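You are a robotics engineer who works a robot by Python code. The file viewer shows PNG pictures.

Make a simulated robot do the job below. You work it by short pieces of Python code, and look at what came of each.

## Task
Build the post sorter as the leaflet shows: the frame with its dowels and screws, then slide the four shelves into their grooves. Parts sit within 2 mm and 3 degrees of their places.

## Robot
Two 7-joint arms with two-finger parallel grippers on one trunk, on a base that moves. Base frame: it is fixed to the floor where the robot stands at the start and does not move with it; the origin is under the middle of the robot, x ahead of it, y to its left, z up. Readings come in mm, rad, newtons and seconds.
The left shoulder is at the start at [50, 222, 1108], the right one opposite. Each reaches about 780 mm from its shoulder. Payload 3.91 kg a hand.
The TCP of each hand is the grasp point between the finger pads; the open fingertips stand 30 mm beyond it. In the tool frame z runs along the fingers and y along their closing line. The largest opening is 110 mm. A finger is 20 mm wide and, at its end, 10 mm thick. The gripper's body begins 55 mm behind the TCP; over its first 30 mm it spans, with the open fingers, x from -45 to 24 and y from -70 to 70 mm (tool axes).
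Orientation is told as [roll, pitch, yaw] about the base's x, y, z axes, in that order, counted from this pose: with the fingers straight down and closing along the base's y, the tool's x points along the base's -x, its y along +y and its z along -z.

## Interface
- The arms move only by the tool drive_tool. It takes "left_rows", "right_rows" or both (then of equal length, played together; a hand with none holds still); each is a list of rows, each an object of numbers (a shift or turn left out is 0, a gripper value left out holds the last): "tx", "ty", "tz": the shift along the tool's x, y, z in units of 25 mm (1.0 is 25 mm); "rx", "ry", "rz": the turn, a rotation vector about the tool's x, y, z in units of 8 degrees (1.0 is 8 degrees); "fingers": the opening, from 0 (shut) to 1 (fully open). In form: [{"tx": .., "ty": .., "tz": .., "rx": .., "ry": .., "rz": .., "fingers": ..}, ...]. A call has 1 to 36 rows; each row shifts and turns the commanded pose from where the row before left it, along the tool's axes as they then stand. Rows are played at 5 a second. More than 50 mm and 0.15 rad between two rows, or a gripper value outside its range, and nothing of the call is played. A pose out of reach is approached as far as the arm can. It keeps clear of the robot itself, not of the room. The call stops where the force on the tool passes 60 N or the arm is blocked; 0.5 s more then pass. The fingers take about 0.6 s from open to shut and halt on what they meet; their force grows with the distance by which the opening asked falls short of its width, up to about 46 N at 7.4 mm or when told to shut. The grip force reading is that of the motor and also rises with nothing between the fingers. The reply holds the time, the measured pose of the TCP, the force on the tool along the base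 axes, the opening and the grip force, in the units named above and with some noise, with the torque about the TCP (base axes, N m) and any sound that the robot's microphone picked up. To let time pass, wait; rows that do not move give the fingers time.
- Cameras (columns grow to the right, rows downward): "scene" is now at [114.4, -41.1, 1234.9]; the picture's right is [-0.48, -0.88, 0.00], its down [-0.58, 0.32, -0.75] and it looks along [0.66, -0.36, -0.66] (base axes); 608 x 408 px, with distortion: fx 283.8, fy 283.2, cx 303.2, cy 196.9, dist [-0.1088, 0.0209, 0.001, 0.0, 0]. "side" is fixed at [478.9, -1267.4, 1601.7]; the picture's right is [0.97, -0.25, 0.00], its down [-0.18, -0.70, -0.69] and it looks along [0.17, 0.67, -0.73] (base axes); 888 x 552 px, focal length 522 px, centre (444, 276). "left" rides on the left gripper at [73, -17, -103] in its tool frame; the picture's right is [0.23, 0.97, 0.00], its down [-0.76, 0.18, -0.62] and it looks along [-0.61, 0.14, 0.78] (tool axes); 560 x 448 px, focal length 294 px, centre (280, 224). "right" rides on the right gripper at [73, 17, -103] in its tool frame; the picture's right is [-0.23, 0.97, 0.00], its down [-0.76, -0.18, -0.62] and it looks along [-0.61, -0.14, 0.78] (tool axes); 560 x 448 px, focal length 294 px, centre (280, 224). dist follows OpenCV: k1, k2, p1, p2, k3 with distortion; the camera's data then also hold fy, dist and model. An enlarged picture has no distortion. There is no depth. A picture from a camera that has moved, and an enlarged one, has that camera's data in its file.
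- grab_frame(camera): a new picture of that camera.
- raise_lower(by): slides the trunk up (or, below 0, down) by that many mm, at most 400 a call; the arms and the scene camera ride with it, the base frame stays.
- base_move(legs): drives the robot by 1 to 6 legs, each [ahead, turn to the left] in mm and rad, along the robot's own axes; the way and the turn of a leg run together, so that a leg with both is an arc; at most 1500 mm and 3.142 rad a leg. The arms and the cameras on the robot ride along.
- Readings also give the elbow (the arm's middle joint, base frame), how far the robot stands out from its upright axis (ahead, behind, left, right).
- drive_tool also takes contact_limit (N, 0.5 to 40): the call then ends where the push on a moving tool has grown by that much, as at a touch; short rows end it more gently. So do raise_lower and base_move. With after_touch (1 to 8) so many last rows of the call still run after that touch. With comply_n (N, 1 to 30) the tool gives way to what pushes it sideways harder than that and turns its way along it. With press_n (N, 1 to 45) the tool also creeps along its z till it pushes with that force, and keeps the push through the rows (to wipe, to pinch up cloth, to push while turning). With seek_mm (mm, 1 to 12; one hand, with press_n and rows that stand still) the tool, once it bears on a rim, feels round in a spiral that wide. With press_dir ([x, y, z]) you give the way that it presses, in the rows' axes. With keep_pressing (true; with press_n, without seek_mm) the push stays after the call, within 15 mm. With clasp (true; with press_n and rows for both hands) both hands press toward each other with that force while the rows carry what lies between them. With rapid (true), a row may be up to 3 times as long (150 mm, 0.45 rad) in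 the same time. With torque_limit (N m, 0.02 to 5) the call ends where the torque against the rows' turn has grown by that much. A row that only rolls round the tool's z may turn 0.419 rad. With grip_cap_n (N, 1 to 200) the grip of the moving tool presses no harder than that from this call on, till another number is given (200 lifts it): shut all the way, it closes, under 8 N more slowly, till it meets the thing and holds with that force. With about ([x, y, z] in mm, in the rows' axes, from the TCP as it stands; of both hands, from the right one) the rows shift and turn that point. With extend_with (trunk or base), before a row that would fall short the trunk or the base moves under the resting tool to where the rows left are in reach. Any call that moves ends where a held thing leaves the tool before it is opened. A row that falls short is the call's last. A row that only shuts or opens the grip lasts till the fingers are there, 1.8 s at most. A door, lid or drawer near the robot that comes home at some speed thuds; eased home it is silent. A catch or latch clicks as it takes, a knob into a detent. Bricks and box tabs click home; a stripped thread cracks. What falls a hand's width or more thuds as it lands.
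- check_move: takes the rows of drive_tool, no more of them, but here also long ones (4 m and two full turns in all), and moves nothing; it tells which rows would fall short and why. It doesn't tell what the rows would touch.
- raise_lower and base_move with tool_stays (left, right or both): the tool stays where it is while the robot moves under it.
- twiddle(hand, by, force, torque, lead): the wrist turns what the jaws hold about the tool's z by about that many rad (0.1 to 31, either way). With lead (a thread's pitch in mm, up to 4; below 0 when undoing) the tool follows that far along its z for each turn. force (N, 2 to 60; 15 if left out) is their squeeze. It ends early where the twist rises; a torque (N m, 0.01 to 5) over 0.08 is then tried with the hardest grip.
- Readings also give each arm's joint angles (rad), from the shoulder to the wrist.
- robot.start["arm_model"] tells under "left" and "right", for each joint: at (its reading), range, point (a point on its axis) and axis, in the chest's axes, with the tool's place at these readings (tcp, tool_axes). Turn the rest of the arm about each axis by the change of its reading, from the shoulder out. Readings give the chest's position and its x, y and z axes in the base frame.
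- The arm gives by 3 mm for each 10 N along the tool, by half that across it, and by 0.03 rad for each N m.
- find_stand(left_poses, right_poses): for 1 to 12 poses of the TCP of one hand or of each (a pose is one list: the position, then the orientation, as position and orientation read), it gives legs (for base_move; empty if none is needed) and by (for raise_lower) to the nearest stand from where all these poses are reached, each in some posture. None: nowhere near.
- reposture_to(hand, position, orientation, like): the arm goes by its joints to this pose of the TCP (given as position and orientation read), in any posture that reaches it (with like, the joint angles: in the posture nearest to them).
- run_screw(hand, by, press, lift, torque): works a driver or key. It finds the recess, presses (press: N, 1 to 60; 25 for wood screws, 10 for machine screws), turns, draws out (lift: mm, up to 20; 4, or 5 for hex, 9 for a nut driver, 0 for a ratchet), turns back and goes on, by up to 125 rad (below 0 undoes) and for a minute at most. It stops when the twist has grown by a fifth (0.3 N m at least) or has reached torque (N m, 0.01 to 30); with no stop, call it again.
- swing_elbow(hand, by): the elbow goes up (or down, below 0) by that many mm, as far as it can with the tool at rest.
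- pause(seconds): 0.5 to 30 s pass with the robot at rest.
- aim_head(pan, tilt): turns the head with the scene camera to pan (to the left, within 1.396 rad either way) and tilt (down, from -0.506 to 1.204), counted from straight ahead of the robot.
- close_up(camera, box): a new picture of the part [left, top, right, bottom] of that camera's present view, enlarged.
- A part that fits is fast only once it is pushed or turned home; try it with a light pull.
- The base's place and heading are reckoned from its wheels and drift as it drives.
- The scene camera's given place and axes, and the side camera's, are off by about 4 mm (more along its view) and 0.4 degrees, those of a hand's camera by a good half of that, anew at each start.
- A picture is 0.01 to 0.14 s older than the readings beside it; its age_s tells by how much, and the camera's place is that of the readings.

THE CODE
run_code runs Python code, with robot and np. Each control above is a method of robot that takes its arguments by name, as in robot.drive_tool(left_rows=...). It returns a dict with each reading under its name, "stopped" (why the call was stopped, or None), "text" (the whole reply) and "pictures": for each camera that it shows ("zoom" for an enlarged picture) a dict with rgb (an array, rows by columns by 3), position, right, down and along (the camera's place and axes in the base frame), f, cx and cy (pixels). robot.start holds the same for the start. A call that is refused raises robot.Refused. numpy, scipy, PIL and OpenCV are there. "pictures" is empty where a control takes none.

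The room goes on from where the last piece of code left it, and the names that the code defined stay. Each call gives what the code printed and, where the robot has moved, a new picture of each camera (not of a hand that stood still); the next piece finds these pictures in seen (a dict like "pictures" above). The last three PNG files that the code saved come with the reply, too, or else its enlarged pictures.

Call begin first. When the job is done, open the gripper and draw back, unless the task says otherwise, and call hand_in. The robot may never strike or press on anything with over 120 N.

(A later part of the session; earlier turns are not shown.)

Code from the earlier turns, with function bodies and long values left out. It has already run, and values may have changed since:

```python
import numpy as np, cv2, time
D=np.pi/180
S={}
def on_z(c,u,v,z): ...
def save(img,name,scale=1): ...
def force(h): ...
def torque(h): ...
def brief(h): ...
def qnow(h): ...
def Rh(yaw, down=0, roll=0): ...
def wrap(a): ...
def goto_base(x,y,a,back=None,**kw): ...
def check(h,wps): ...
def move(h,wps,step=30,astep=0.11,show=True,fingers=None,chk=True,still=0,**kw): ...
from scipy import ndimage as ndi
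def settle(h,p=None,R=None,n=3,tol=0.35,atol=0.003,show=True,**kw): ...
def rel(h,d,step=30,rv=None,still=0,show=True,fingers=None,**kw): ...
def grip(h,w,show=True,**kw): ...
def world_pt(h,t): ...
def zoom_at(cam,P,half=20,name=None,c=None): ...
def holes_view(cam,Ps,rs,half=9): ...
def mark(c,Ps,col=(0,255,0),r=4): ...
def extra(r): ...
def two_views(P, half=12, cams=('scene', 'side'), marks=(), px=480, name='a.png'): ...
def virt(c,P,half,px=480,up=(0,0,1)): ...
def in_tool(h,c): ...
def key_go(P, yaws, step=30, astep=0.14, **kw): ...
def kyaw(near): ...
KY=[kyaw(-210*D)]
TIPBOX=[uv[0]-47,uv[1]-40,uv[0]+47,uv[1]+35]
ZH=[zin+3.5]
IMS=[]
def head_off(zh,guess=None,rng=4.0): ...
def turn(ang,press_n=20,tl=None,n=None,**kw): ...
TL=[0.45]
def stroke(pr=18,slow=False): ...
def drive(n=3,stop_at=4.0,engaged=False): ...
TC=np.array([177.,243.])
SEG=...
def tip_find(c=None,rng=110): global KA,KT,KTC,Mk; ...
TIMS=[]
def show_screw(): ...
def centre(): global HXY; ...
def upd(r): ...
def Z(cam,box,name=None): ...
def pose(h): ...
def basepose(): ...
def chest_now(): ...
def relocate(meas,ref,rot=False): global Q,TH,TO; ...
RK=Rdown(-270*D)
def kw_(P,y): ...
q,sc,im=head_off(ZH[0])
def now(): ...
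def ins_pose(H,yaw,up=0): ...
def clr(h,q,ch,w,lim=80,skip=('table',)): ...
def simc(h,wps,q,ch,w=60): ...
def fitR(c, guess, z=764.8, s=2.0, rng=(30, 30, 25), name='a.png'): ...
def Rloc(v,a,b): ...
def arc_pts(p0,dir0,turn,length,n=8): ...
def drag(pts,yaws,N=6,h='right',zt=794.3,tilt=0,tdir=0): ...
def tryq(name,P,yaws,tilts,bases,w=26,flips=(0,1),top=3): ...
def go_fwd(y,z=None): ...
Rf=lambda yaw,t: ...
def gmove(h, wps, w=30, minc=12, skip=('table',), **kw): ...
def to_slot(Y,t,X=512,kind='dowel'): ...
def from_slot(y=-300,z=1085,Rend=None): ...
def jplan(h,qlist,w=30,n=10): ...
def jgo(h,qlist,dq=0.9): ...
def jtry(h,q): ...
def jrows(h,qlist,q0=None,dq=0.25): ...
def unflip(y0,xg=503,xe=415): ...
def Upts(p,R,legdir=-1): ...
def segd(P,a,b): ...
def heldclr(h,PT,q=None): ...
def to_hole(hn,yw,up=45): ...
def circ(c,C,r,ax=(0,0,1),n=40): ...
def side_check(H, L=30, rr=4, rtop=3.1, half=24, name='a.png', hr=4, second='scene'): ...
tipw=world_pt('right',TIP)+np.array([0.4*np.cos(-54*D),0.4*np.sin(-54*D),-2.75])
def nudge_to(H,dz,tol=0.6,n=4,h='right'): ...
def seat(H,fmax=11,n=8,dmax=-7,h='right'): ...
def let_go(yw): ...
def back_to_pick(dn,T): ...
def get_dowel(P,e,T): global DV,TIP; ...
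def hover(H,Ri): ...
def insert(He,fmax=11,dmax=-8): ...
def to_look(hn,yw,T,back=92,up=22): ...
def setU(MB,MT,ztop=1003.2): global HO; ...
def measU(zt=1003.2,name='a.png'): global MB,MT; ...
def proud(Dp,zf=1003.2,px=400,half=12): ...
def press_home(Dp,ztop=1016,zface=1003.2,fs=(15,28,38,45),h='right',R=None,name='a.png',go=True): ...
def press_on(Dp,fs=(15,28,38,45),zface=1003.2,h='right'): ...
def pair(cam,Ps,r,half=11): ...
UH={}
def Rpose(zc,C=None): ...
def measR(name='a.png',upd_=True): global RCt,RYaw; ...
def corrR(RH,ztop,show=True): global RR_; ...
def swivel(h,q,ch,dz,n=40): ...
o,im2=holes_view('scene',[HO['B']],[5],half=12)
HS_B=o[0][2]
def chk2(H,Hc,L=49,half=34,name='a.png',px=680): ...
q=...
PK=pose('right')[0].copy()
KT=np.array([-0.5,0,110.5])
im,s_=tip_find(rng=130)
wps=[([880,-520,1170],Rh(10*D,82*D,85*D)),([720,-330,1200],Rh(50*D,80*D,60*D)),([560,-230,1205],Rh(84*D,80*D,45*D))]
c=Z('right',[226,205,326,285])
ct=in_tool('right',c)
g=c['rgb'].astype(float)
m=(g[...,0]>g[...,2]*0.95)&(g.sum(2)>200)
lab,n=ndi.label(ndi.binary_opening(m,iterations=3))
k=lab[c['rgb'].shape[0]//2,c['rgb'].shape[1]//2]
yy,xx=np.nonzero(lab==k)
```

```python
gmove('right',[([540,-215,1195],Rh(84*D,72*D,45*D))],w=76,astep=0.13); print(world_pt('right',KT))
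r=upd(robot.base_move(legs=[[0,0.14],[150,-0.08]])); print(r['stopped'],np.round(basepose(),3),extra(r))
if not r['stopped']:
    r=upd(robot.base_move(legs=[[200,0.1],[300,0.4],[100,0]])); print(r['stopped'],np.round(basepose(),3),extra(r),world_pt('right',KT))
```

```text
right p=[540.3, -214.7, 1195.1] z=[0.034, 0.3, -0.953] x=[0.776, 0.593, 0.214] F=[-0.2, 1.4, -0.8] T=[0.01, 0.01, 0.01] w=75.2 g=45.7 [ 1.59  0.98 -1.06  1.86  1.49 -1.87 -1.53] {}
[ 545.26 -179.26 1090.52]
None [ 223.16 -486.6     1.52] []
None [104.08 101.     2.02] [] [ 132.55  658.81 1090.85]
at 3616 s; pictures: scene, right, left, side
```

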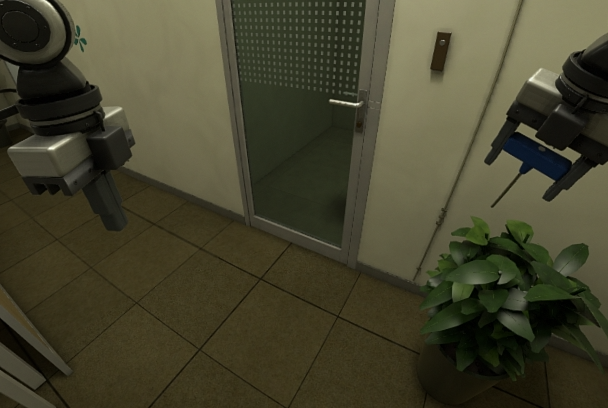

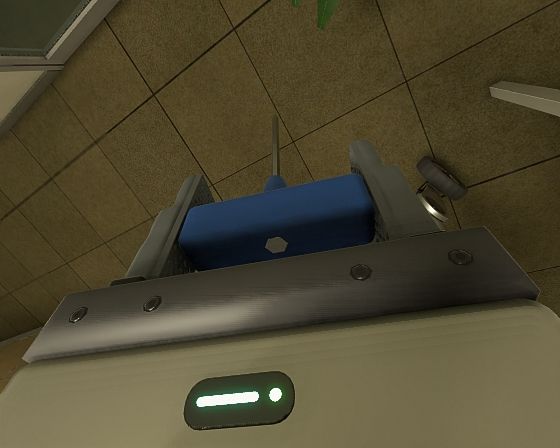

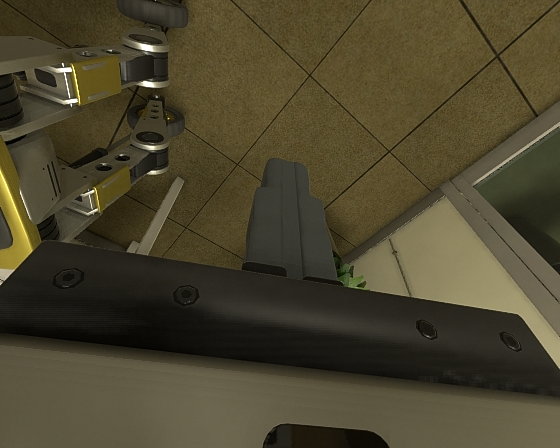

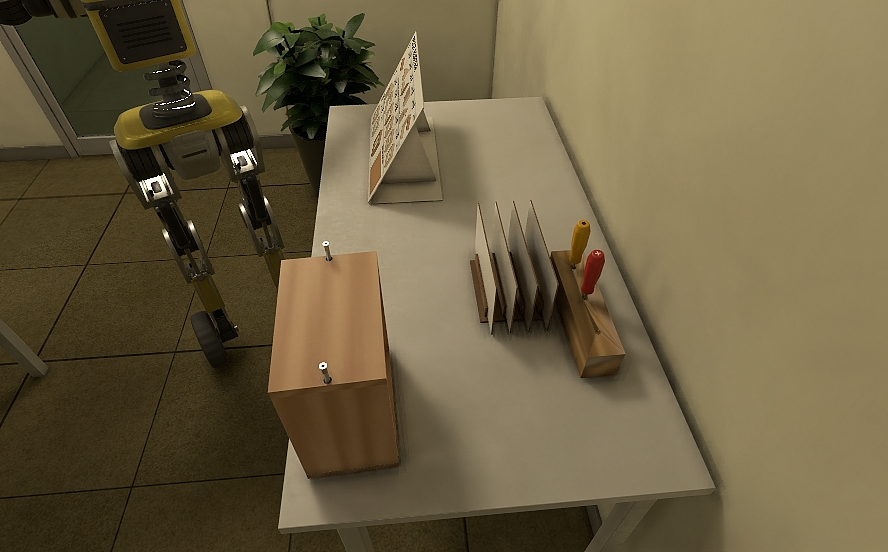

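```python
r=goto_base(85,-565,0,back=True); print(extra(r),world_pt('right',KT),chest_now()[0])
out,im=holes_view('scene',[np.r_[UH['scene'][0][:2],1050.7],np.r_[UH['scene'][1][:2],1050.7]],[4.9,4.9],half=25); save(im,'c.png')
```

```text
legs [[0.0, -0.481], [-666.27, 0.0], [0.0, -1.542]]
stopped None base [  87.24 -584.77    0.03]
[] [ 582.41 -846.37 1092.2 ] [  86.44 -586.03 1222.2 ]
   scene [ 554.19 -808.45 1050.7 ] 5.1 0.021
   scene [ 527.96 -571.83 1050.7 ] 4.9 0.013
at 3625 s; pictures: scene, right, left, side, c.png
```

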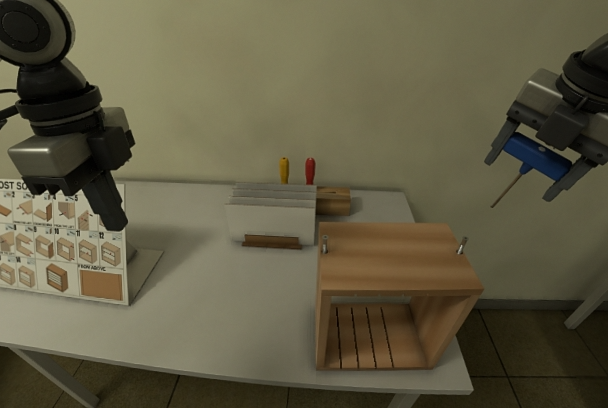

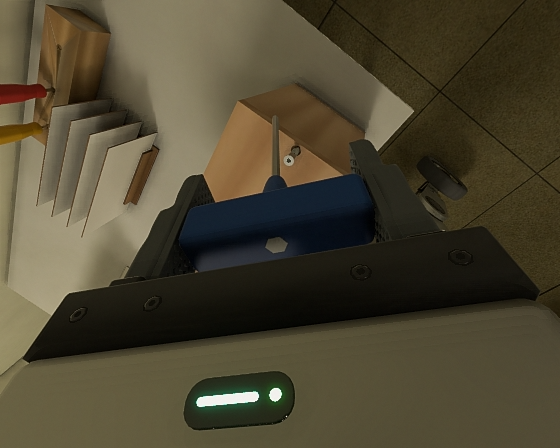

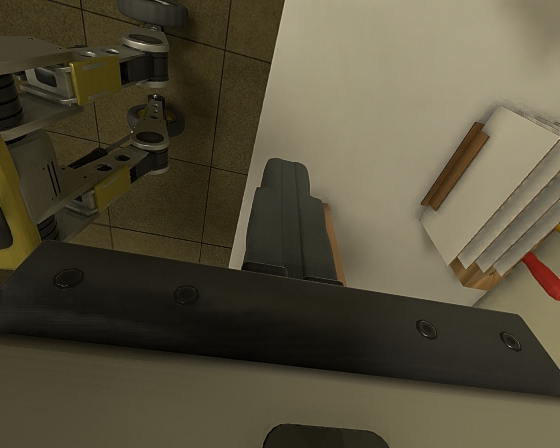

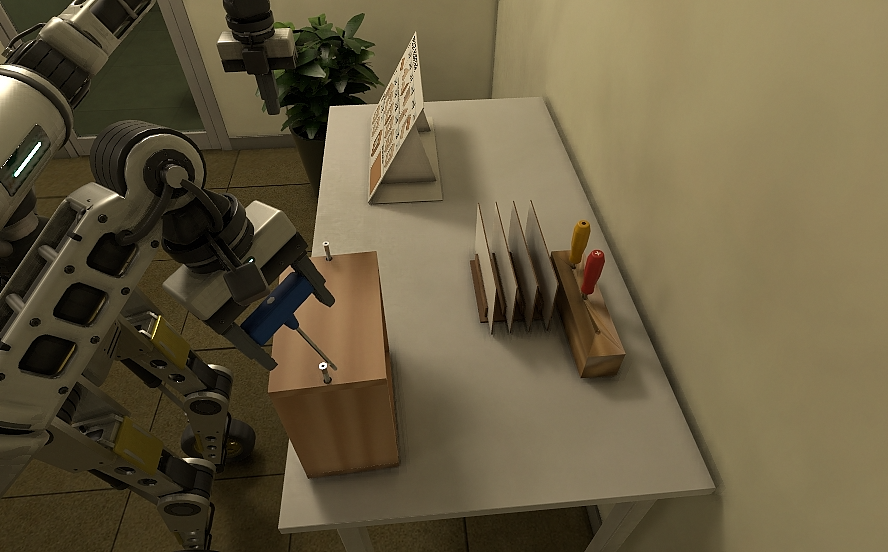

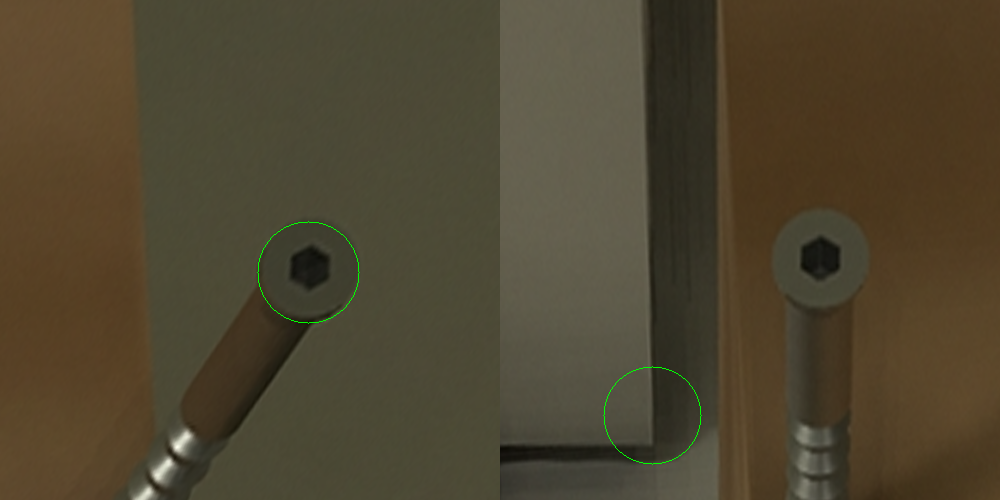

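```python
relocate([[554.7,-808.6],[543.7,-588.6]],[UH['scene'][0][:2],UH['scene'][1][:2]],rot=True); upd(robot.pause(seconds=0.5))
RL=Rh(3.1*D,0,0); print(brief('left'),qnow('left'))
wl=[([470,-420,1120],Rh(-10*D,65*D,-70*D)),([460,-500,1060],Rh(-15*D,35*D,-35*D)),([430,-560,990],Rh(-8*D,10*D,-5*D)),([425,-588,960],RL),([511,-583.4,960],RL)]
simc('left',wl,qnow('left'),chest_now(),w=44); print(check('left',wl)['text'])
```

```text
angle 0.23
shift [1.2 6.5] TO [-36.2  -5.1   0. ] base [  88.01 -580.15    0.03]
left p=[452.0, -322.5, 1163.3] z=[0.003, 0.002, -1.0] x=[-0.03, 1.0, 0.002] F=[0.2, -1.1, 0.1] T=[-0.01, -0.0, 0.0] w=0.2 g=35.9 [ 2.22  1.03 -1.89  2.01  1.97 -1.66 -0.63]
  [ 470 -420 1120] [ 2.01  0.91 -1.76  2.31  1.47 -1.35 -0.7 ] 0.0 0.21 {} elb [ 305. -130. 1303.]
  [ 460 -500 1060] [ 1.65  0.65 -1.91  2.51  0.4  -1.48 -0.76] 15.5 0.0 {'T': 61, 'U': 49, 'sT': 60} elb [ 374. -185. 1235.]
  [ 430 -560  990] [ 0.93  0.35 -1.95  2.25 -0.65 -1.85 -1.41] 0.0 0.02 {'T': 18, 'U': 16} elb [ 353. -266. 1045.]
  [ 425 -588  960] [ 0.47  0.21 -1.68  1.91 -1.14 -1.74 -1.64] 0.0 0.2 {'T': 26, 'U': 16} elb [ 261. -311.  958.]
  [ 511. -583.  960.] [ 0.6   0.22 -1.56  1.77 -0.97 -1.58 -1.56] 0.0 0.35 {'T': 17, 'U': -43, 'sT': 54} elb [ 296. -307.  979.]
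left hand would fall short: row 4, 5 (row 4: joint 4 at its end (1 is at the shoulder); short by 27.0 mm and 0.244 rad; another posture of the arm reaches the last pose; with extend_with the robot looks for a place from which the rows are in reach)
at 3625 s; pictures: scene, side
```

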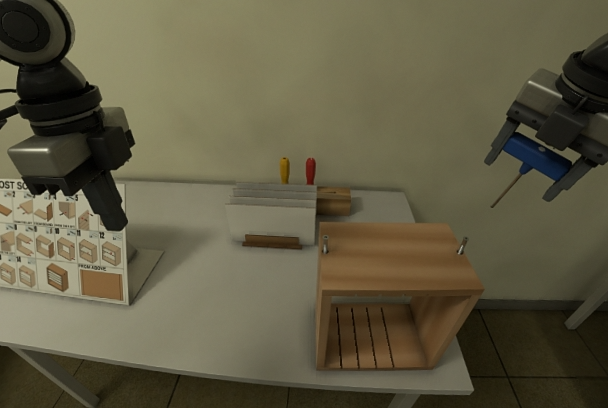

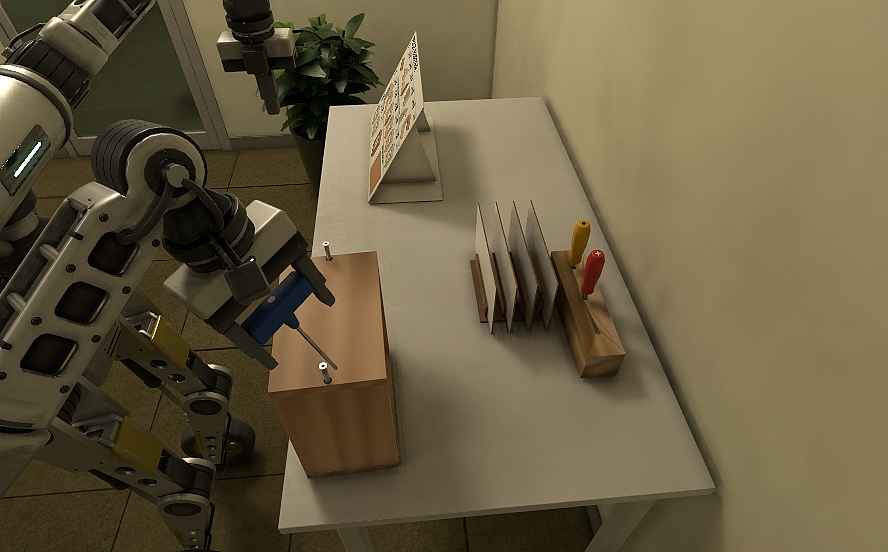

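```python
wl=[([500,-380,1080],Rh(-10*D,65*D,-70*D)),([510,-420,990],Rh(-20*D,35*D,-35*D)),([470,-470,960],Rh(-25*D,12*D,0)),([425,-540,958],Rh(-22*D,8*D,0)),([430,-580,958],Rh(-14*D,5*D,0)),([465,-586,958],Rh(-2*D,0,0)),([511,-583.4,958],RL)]
simc('left',wl,qnow('left'),chest_now(),w=50); print(check('left',wl)['text'])
```

```text
[ 500 -380 1080] [ 1.86  1.02 -1.78  2.24  1.33 -1.28 -0.86] 0.0 0.28 {} elb [ 290. -109. 1267.]
  [ 510 -420  990] [ 1.3   1.07 -1.81  2.35  0.15 -0.95 -1.11] 0.0 0.13 {} elb [ 276. -102. 1175.]
  [ 470 -470  960] [ 0.87  0.95 -1.81  2.27 -0.8  -1.01 -1.35] 0.0 0.15 {'T': 57, 'U': 55} elb [ 265. -123. 1097.]
  [ 425 -540  958] [ 0.66  0.67 -1.78  2.25 -0.93 -1.29 -1.53] 0.0 0.24 {'T': 32, 'U': 31} elb [ 273. -184. 1026.]
  [ 430 -580  958] [ 0.56  0.43 -1.71  2.1  -0.98 -1.46 -1.61] 0.0 0.41 {'T': 20, 'U': 18} elb [ 273. -247.  985.]
  [ 465 -586  958] [ 0.45  0.28 -1.54  1.9  -1.11 -1.51 -1.62] 0.0 0.5 {'T': 22, 'U': -22, 'sT': 69} elb [ 256. -291.  960.]
  [ 511. -583.  958.] [ 0.49  0.21 -1.45  1.77 -1.06 -1.48 -1.61] 0.0 0.53 {'T': 19, 'U': -50, 'sT': 53} elb [ 271. -311.  963.]
every row is in reach
at 3625 s; pictures: scene, side
```

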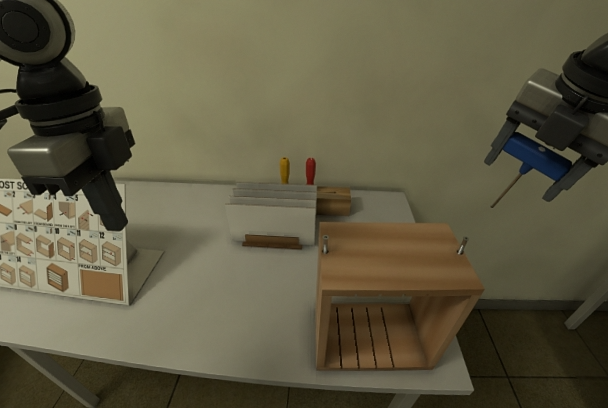

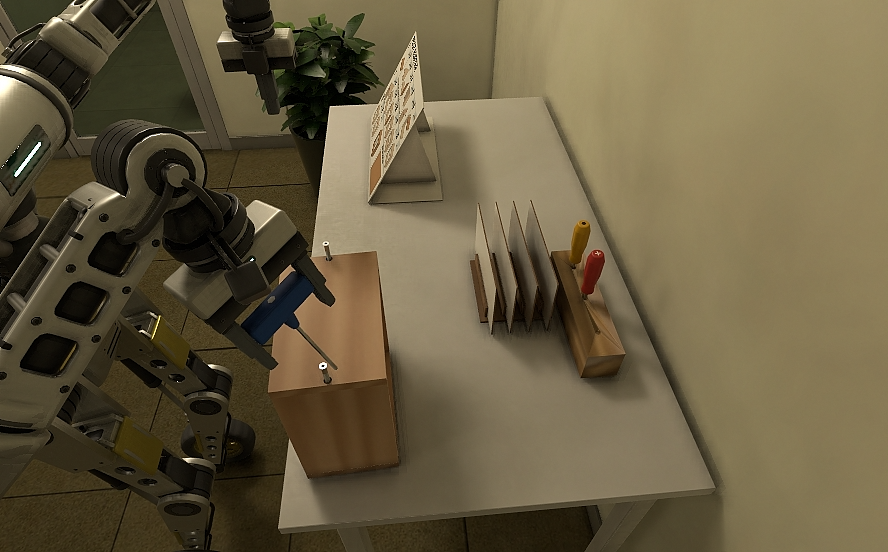

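```python
grip('left',50,show=False)
gmove('left',wl[:5],w=50,astep=0.13,minc=10)
print(world_pt('right',KT),chest_now()[0])
c=zoom_at('left',[471,-585,958],60); v=virt(c,[471.1,-585.6,975],45,600); 
ex=np.array([0.9985,0.054,0]); ey=np.array([-0.054,0.9985,0]); Tf=np.array([471.1,-585.6,0])
save(mark(v,[Tf+s*7.4*ey+[0,0,z] for s in (-1,1) for z in (940,960,980,1003.2,1018)]),'a.png')
```

```text
left p=[428.6, -580.1, 957.4] z=[0.968, -0.237, -0.081] x=[0.078, -0.021, 0.997] F=[-0.5, -0.2, -0.2] T=[-0.03, -0.01, -0.01] w=49.6 g=0.2 [ 0.88  0.34 -2.01  2.11 -0.81 -1.72 -1.42] {'T': 20, 'U': 17}
[ 585.15 -838.95 1091.22] [  87.71 -581.32 1216.9 ]
at 3634 s; pictures: scene, left, side, a.png
```

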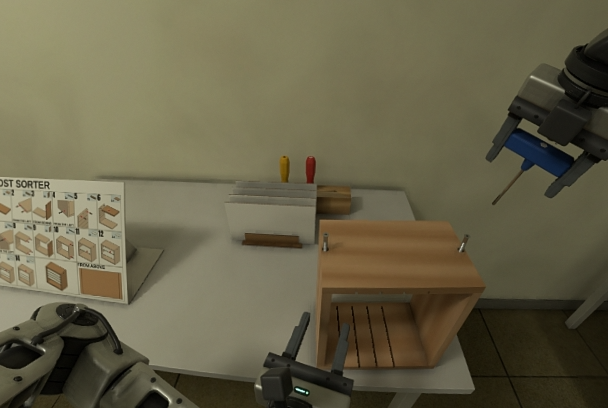

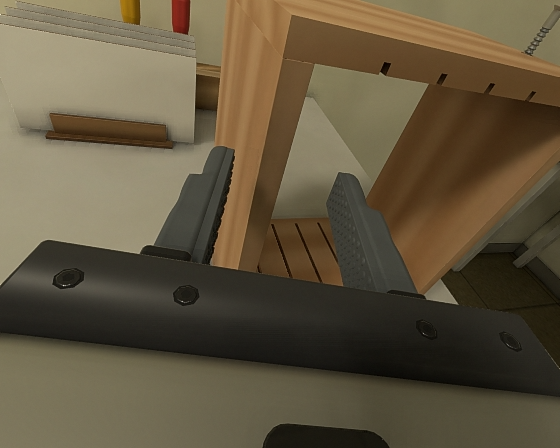

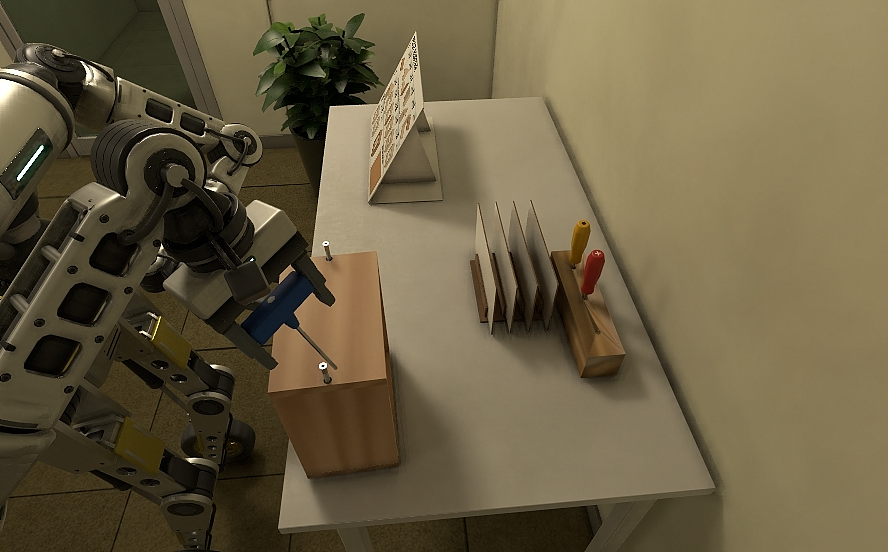

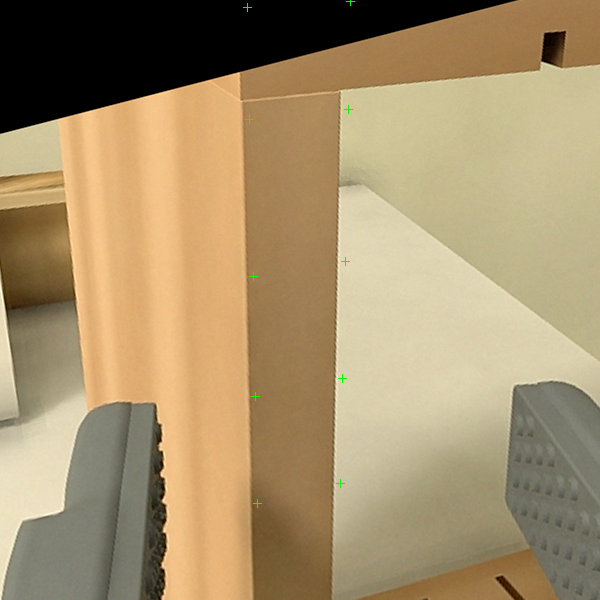

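```python
r=move('left',[([465,-585.5,958],Rh(-2*D,0,0)),([512,-582.6,958],RL)],step=8,contact_limit=4)
settle('left',[512,-582.6,958],RL,n=3,tol=0.7,atol=0.005)
grip('left',24); grip('left',0)
upd(robot.pause(seconds=0.6)); print(force('left'),torque('left'),qnow('left'))
two_views(HS_B+[0,0,15],30,cams=('side','scene'),px=400)
```

```text
left p=[513.9, -583.3, 958.2] z=[0.999, 0.052, -0.007] x=[0.008, -0.002, 1.0] F=[-0.2, -0.6, -0.3] T=[0.02, -0.02, -0.04] w=49.6 g=0.0
settled 2 err [0.15 1.01 0.9 ] 0.0101
left p=[511.7, -583.2, 957.2] z=[0.998, 0.056, -0.003] x=[0.003, 0.006, 1.0] F=[-1.1, -0.8, 0.5] T=[0.0, 0.03, 0.0] w=23.6 g=0.0
left p=[511.6, -583.1, 957.2] z=[0.998, 0.057, -0.004] x=[0.004, 0.004, 1.0] F=[-0.7, 0.7, -0.4] T=[0.15, -0.06, 0.14] w=14.9 g=46.4
[ 0.51  1.11 -0.2 ] [ 0.07 -0.24  0.13] [ 0.77  0.21 -1.72  1.78 -0.82 -1.71 -1.46]
at 3641 s; pictures: scene, left, side, a.png
```

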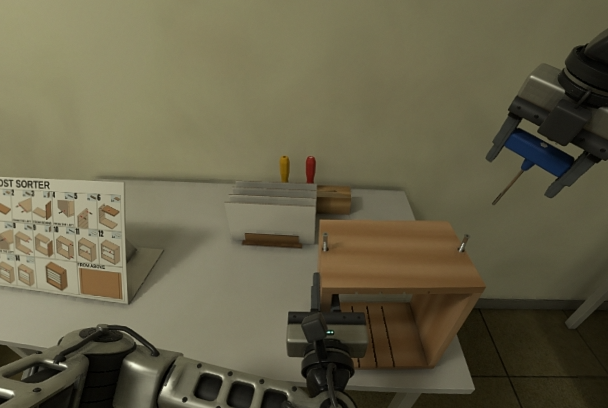

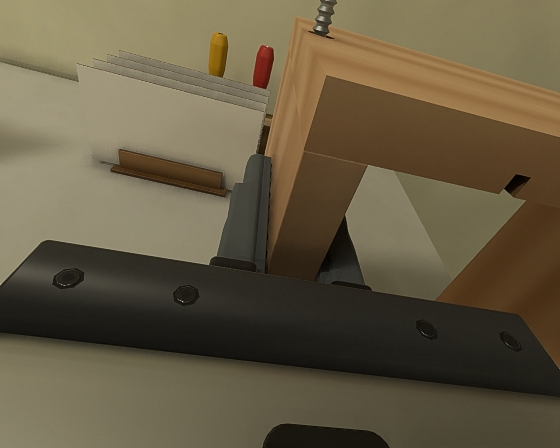

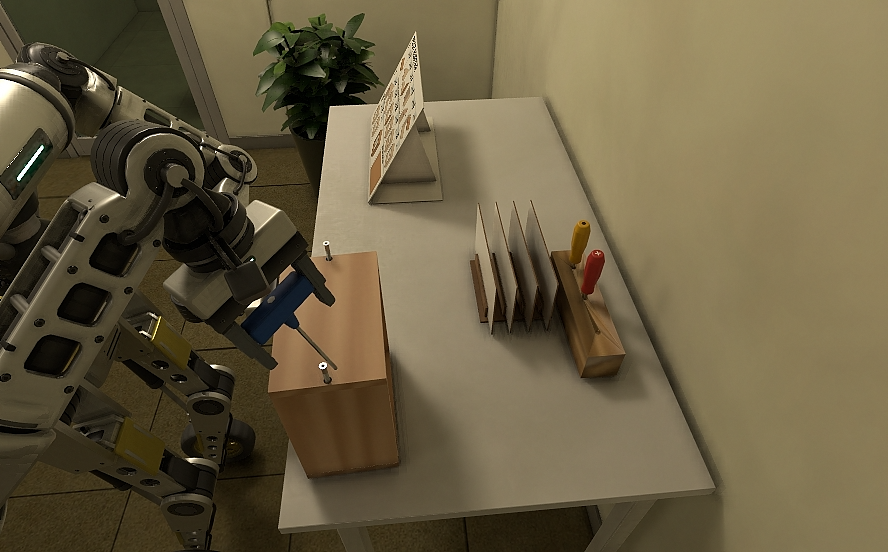

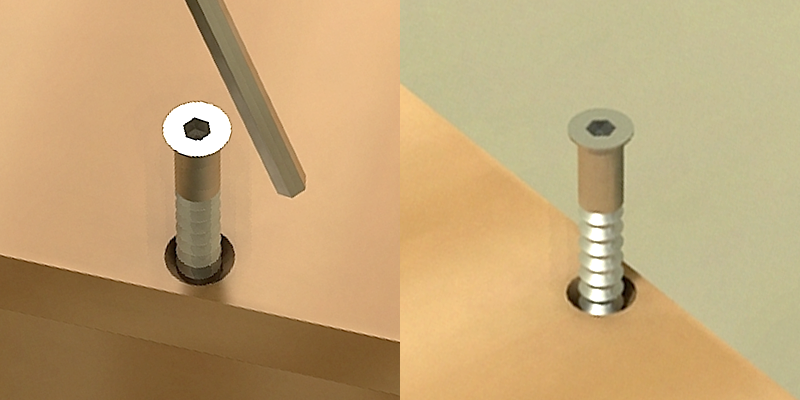

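```python
ZTOP=1018.0; Hs=np.array([560.5,-801.4,ZTOP]); HXY=Hs[:2].copy(); ZH[0]=ZTOP+27.7+1; TL[0]=0.25
gmove('right',[kw_([565,-815,1095],160),kw_([560.5,-801.4,1085],190)],w=76,astep=0.13)
KY[0]=kyaw(190*D); im,s_=tip_find(rng=130); print(KT,s_,np.degrees(KY[0]))
key_go([*HXY,ZH[0]+16],KY[0]); print(tipw(),qnow('right'))
q,sc,im2=head_off(ZH[0],guess=None,rng=7.0); print(q,sc)
vs=two_views(HS_B+[0,0,55],50,cams=('side','scene'),px=600); save(np.hstack([im,im2]),'b.png')
```

```text
right p=[559.8, -800.8, 1195.9] z=[-0.008, -0.01, -1.0] x=[0.984, 0.175, -0.01] F=[0.7, -0.2, -1.0] T=[0.02, -0.01, -0.01] w=75.2 g=46.1 [ 1.94  0.77 -1.54  1.53  1.83 -1.87 -2.49] {}
[  3.85  -1.24 110.5 ] 0.9535747212348679 190.10539080234454
Traceback (most recent call last):
  File "code406", line 4, in <module>
    key_go([*HXY,ZH[0]+16],KY[0]); print(tipw(),qnow('right'))
                                         ~~~~^^
TypeError: 'numpy.ndarray' object is not callable
at 3645 s; pictures: scene, right, left, side, 4217_zoom.png
```

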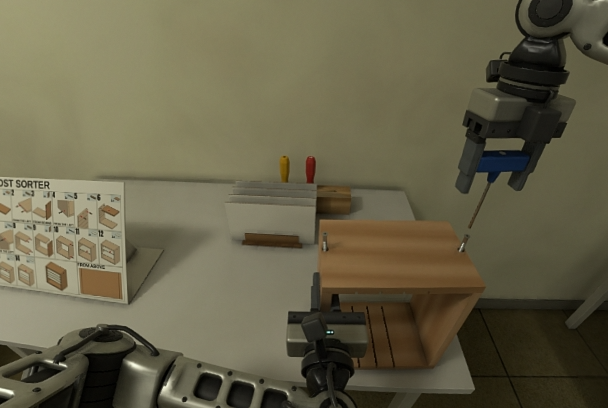

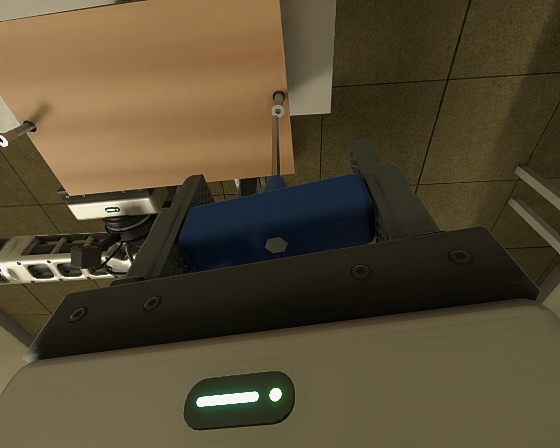

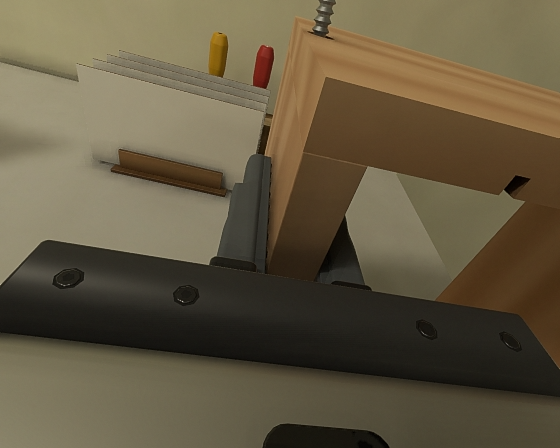

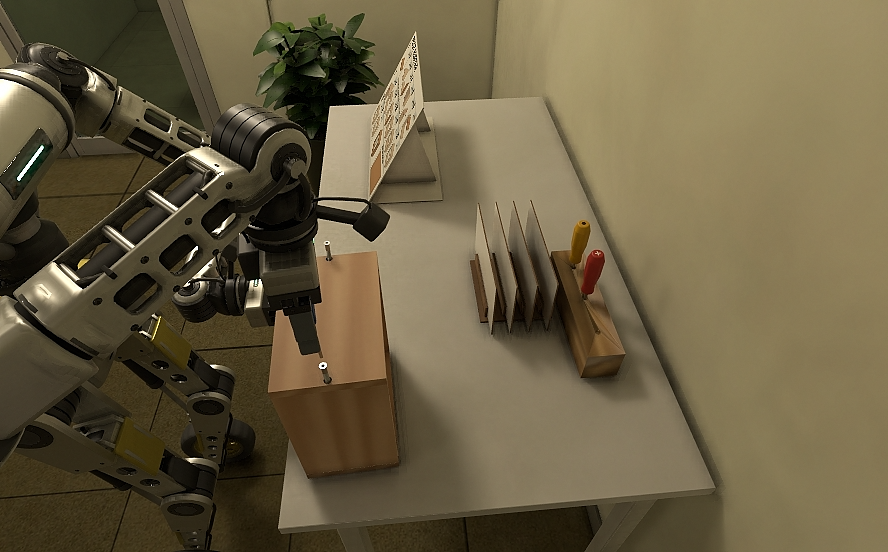

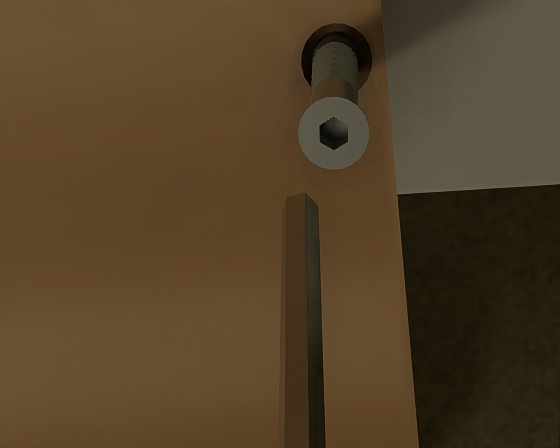

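```python
def tipw(): return world_pt('right',KT)
print(type(IMS),type(TIMS),type(SEG),type(TC),callable(turn),callable(wrap),callable(extra),callable(stroke),callable(drive),callable(centre))
print(tipw(),qnow('right'))
im,s_=tip_find(rng=130); print(KT,s_)
q,sc,im2=head_off(ZH[0],guess=None,rng=7.0); print(q,sc)
vs=two_views(HS_B+[0,0,60],50,cams=('side','scene'),px=600); save(np.hstack([im,im2]),'b.png')
```

```text
<class 'list'> <class 'list'> <class 'list'> <class 'numpy.ndarray'> True True True True True True
[ 559.35 -802.02 1062.04] [ 1.91  0.8  -1.57  1.57  1.82 -1.83 -2.49]
[  4.28  -1.91 110.5 ] 0.9829526527093205
[ 559.15 -803.19 1046.7 ] 0.05174136906862259
at 3645 s; pictures: a.png, b.png
```

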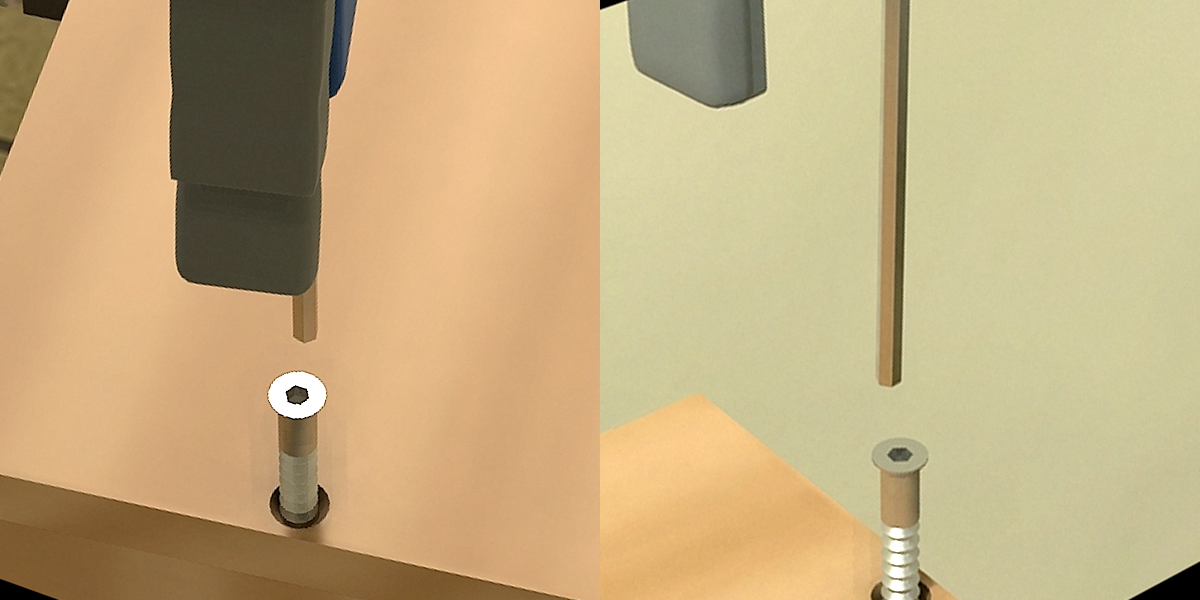

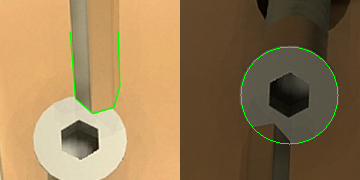

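```python
import time
t0=time.time(); HXY=q[:2].copy()
key_go([*HXY,ZH[0]+6],KY[0]+8*D); print(qnow('right'))
print(drive(1)); show_screw(); print(time.time()-t0, force('left'),torque('left'))
```

```text
[ 1.89  0.8  -1.57  1.58  1.8  -1.82 -2.62]
in [(-1.6, [0.4, 0.5]), (-1.6, [1.1, 0.5]), (-1.5, [1.1, 0.1])]
stroke 266 tip [ 559.9 -805.2   21.7] Tz 0.17 0.24 F [-0.4 -2.6 17.4] q7 2.72
   tip [ 3.84 -0.42] 1.02 False
197.96819734573364 [ 0.41 -0.03  0.9 ] [ 0.06 -0.04  0.01]
at 3674 s; pictures: scene, right, left, side, a.png
```

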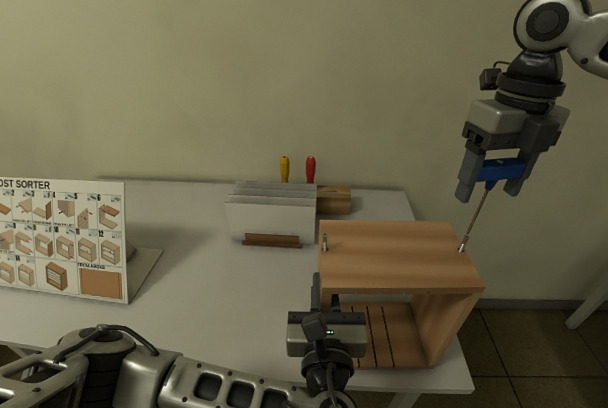

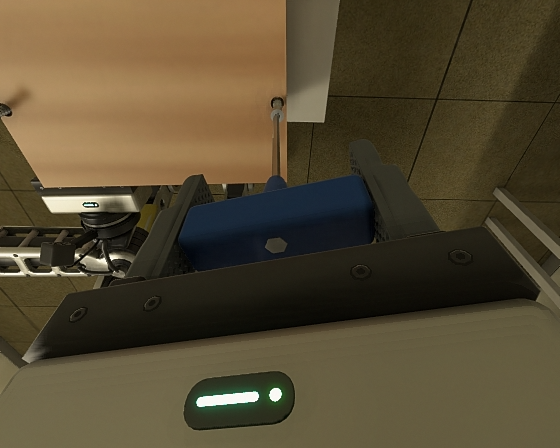

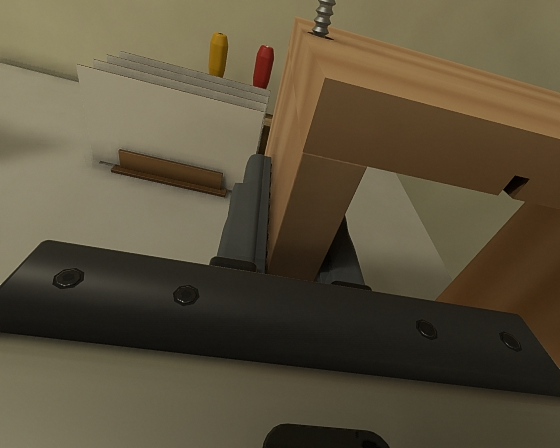

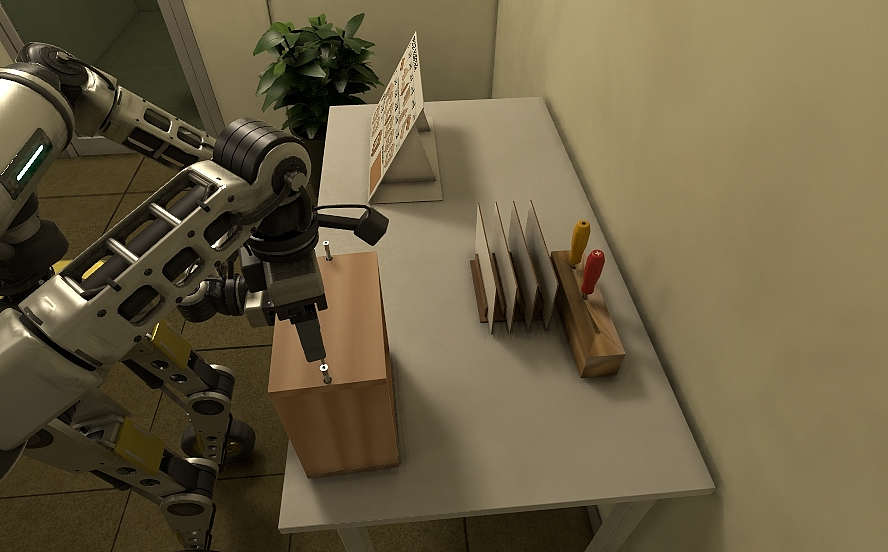

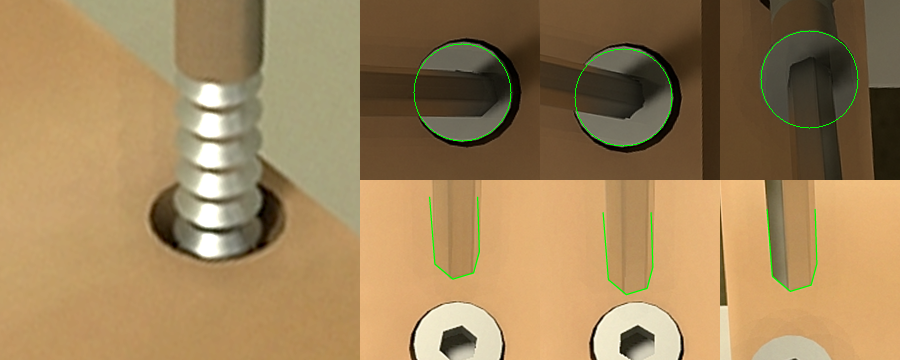

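```python
t0=time.time(); print(drive(3)); show_screw(); print(round(time.time()-t0), force('left'),torque('left'),now())
```

```text
in [(-0.2, [1.2, 0.5]), (-1.6, [-1.4, -0.1]), (-2.4, [1.7, -0.7])]
stroke 263 tip [ 561.1 -805.2   19.1] Tz 0.23 0.34 F [-0.9 -5.  18.5] q7 2.72
   tip [5.07 0.4 ] 0.91   not in [(-0.0, [0.6, 1.8]), (-1.6, [-0.3, -0.2])] -0.4 Tz 0.029999999999999992
   tip [ 2.63 -0.86] 0.87 in [(-0.4, [1.7, -2.0]), (-0.3, [0.7, -0.9]), (-0.2, [0.9, -0.9])]
stroke 224 tip [ 558.5 -804.6   16.6] Tz 0.33 0.45 F [-2.6 -0.4 15.7] q7 2.72
   tip [ 1.32 -0.56] 0.91 in [(-0.6, [0.4, 0.3])]
stroke 262 tip [ 560.  -806.    15.5] Tz 0.38 0.45 F [-0.4 -5.2 18.1] q7 2.72
   tip [ 0.5 -1.9] 0.87 False
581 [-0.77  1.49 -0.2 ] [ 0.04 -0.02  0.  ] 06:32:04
at 3768 s; pictures: scene, right, side, a.png
```

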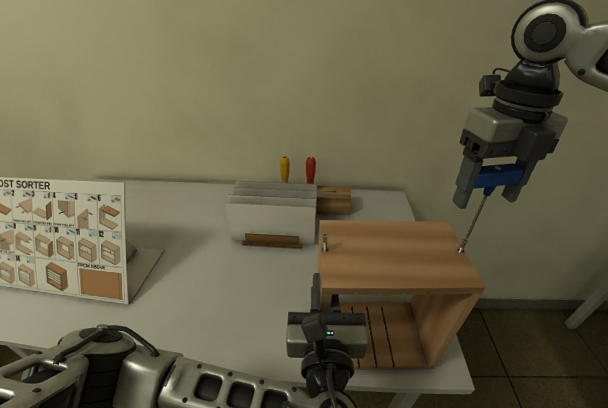

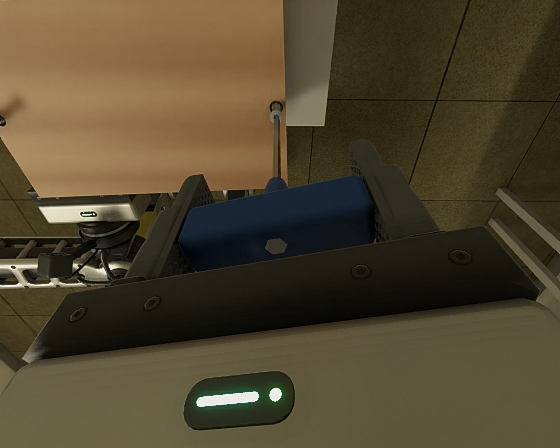

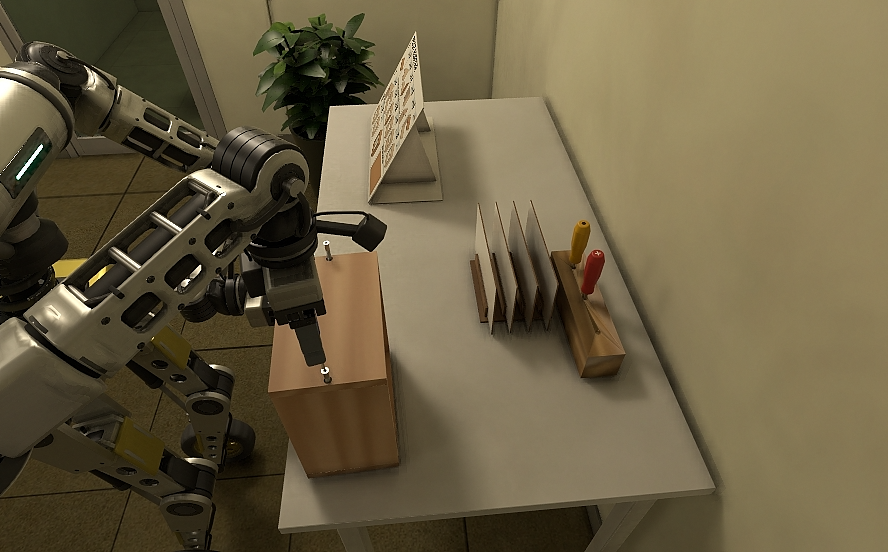

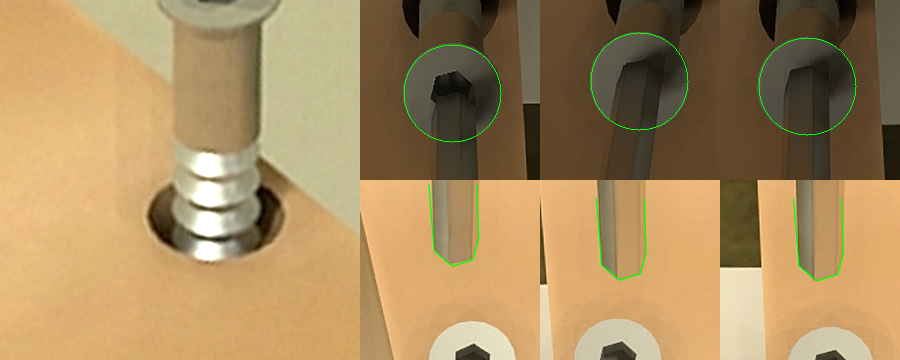

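```python
t0=time.time(); print(drive(3)); show_screw(); print(round(time.time()-t0), force('left'),torque('left'),now())
```

```text
not in [(1.4, [0.9, 2.0]), (-0.5, [-0.1, 0.8]), (1.1, [0.5, 1.5])] 0.1 Tz 0.04999999999999999
   tip [ 2.72 -2.03] 0.88 in [(0.4, [-3.1, -1.5]), (-0.5, [-0.8, -0.4]), (-0.6, [-0.8, -0.8])]
stroke 251 tip [ 557.9 -805.    12.2] Tz 0.49 0.53 F [-0.4 -1.9 16.9] q7 2.72
   tip [ 1.52 -0.7 ] 0.89 in [(-3.0, [-0.4, 0.5])]
stroke 263 tip [ 559.3 -806.5   10.2] Tz 0.59 0.61 F [ 2.1 -2.7 17.9] q7 2.72
   tip [1.87 0.14] 0.8   not in [(-2.5, [-2.3, -0.2])] -0.2 Tz 0.04999999999999999
   tip [0.5  0.94] 0.84   not in [(-2.0, [-1.5, -0.2]), (-1.6, [1.2, 3.3]), (-0.5, [-0.5, 1.4])] -1.8 Tz 0.059999999999999984
   tip [ 3.13 -0.06] 0.81 in [(-1.6, [1.2, -1.7]), (-0.3, [1.6, -0.6]), (-2.5, [-0.9, 0.7])]
stroke 213 tip [ 560.  -804.1    7.9] Tz 0.35 0.68 F [-1.1  0.  16.8] q7 2.73
   tip [ 0.94 -0.48] 0.83 False
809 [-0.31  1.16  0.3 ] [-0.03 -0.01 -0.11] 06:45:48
at 3890 s; pictures: scene, right, left, side, a.png
```

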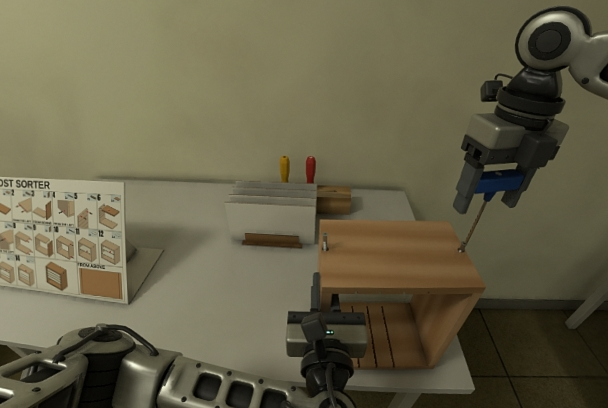

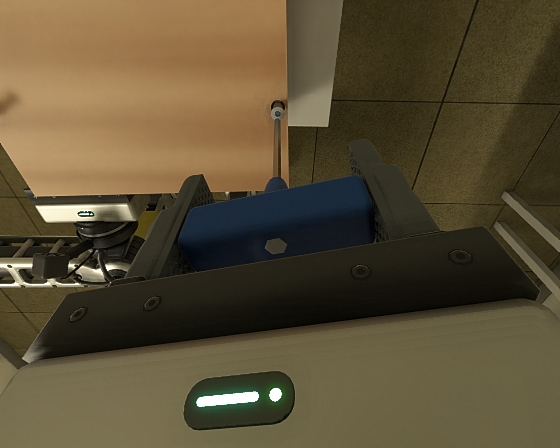

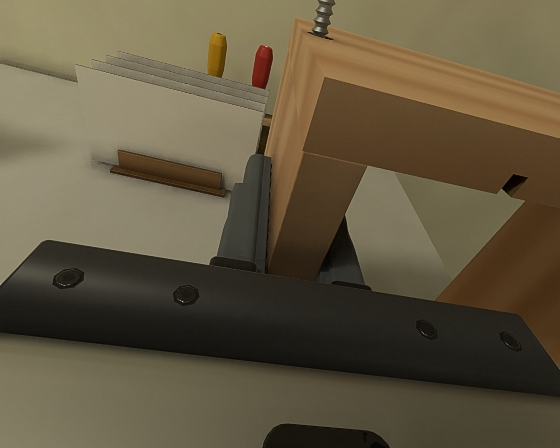

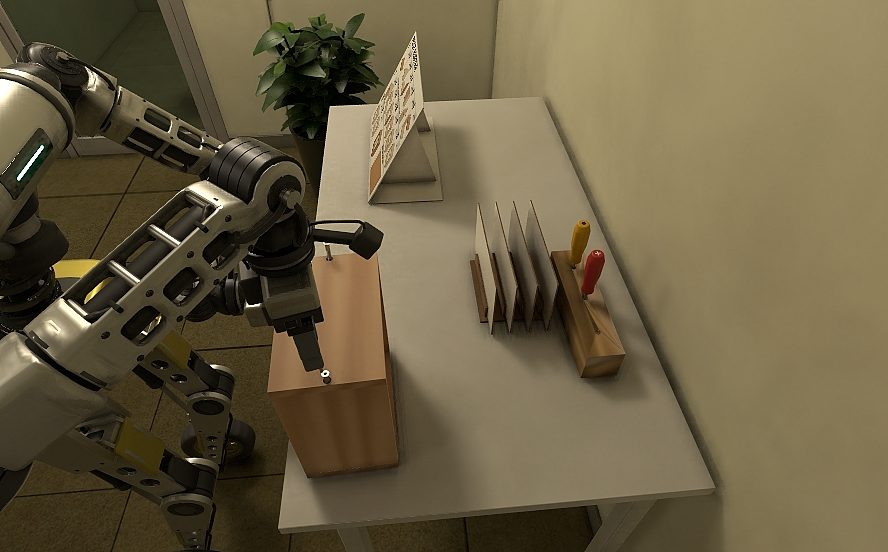

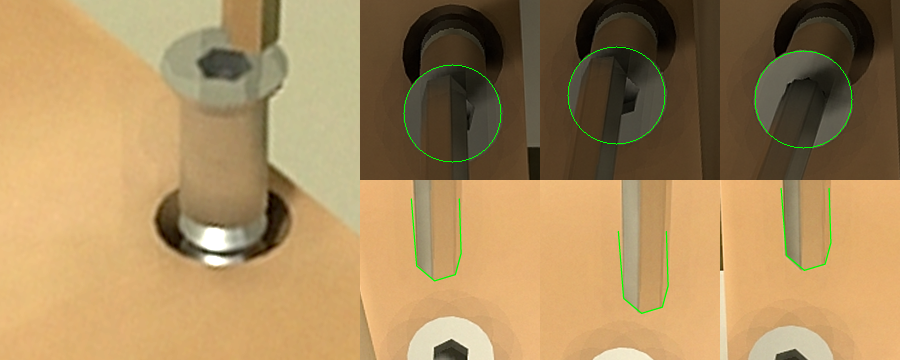

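```python
t0=time.time(); print(drive(3)); show_screw(); print(round(time.time()-t0), force('left'),torque('left'),now())
```

```text
in [(-0.2, [0.4, -0.5]), (-0.2, [0.2, -0.1])]
stroke 262 tip [ 559.1 -807.1    5. ] Tz 0.7 0.73 F [-1.5 -4.1 16.7] q7 2.72
   tip [2.51 0.21] 0.81 in [(-1.1, [-1.7, 0.0]), (-1.3, [-1.2, -0.6]), (-1.0, [-2.2, -0.1])]
stroke 263 tip [ 559.  -804.8    1.4] Tz 0.8 0.83 F [ 1.  -2.9 18.6] q7 2.72
   tip [0.11 0.14] 0.8 in [(0.8, [-0.3, -1.9]), (-0.7, [0.0, 0.6]), (-0.7, [1.2, 0.8])]
stroke 262 tip [ 555.5 -807.4    0.3] Tz 0.49 0.93 F [ 1.3 -5.1 17.8] q7 2.71
   tip [-0.21 -1.02] 0.64 False
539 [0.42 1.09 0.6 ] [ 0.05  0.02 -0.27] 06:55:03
at 3972 s; pictures: scene, right, side, a.png
```

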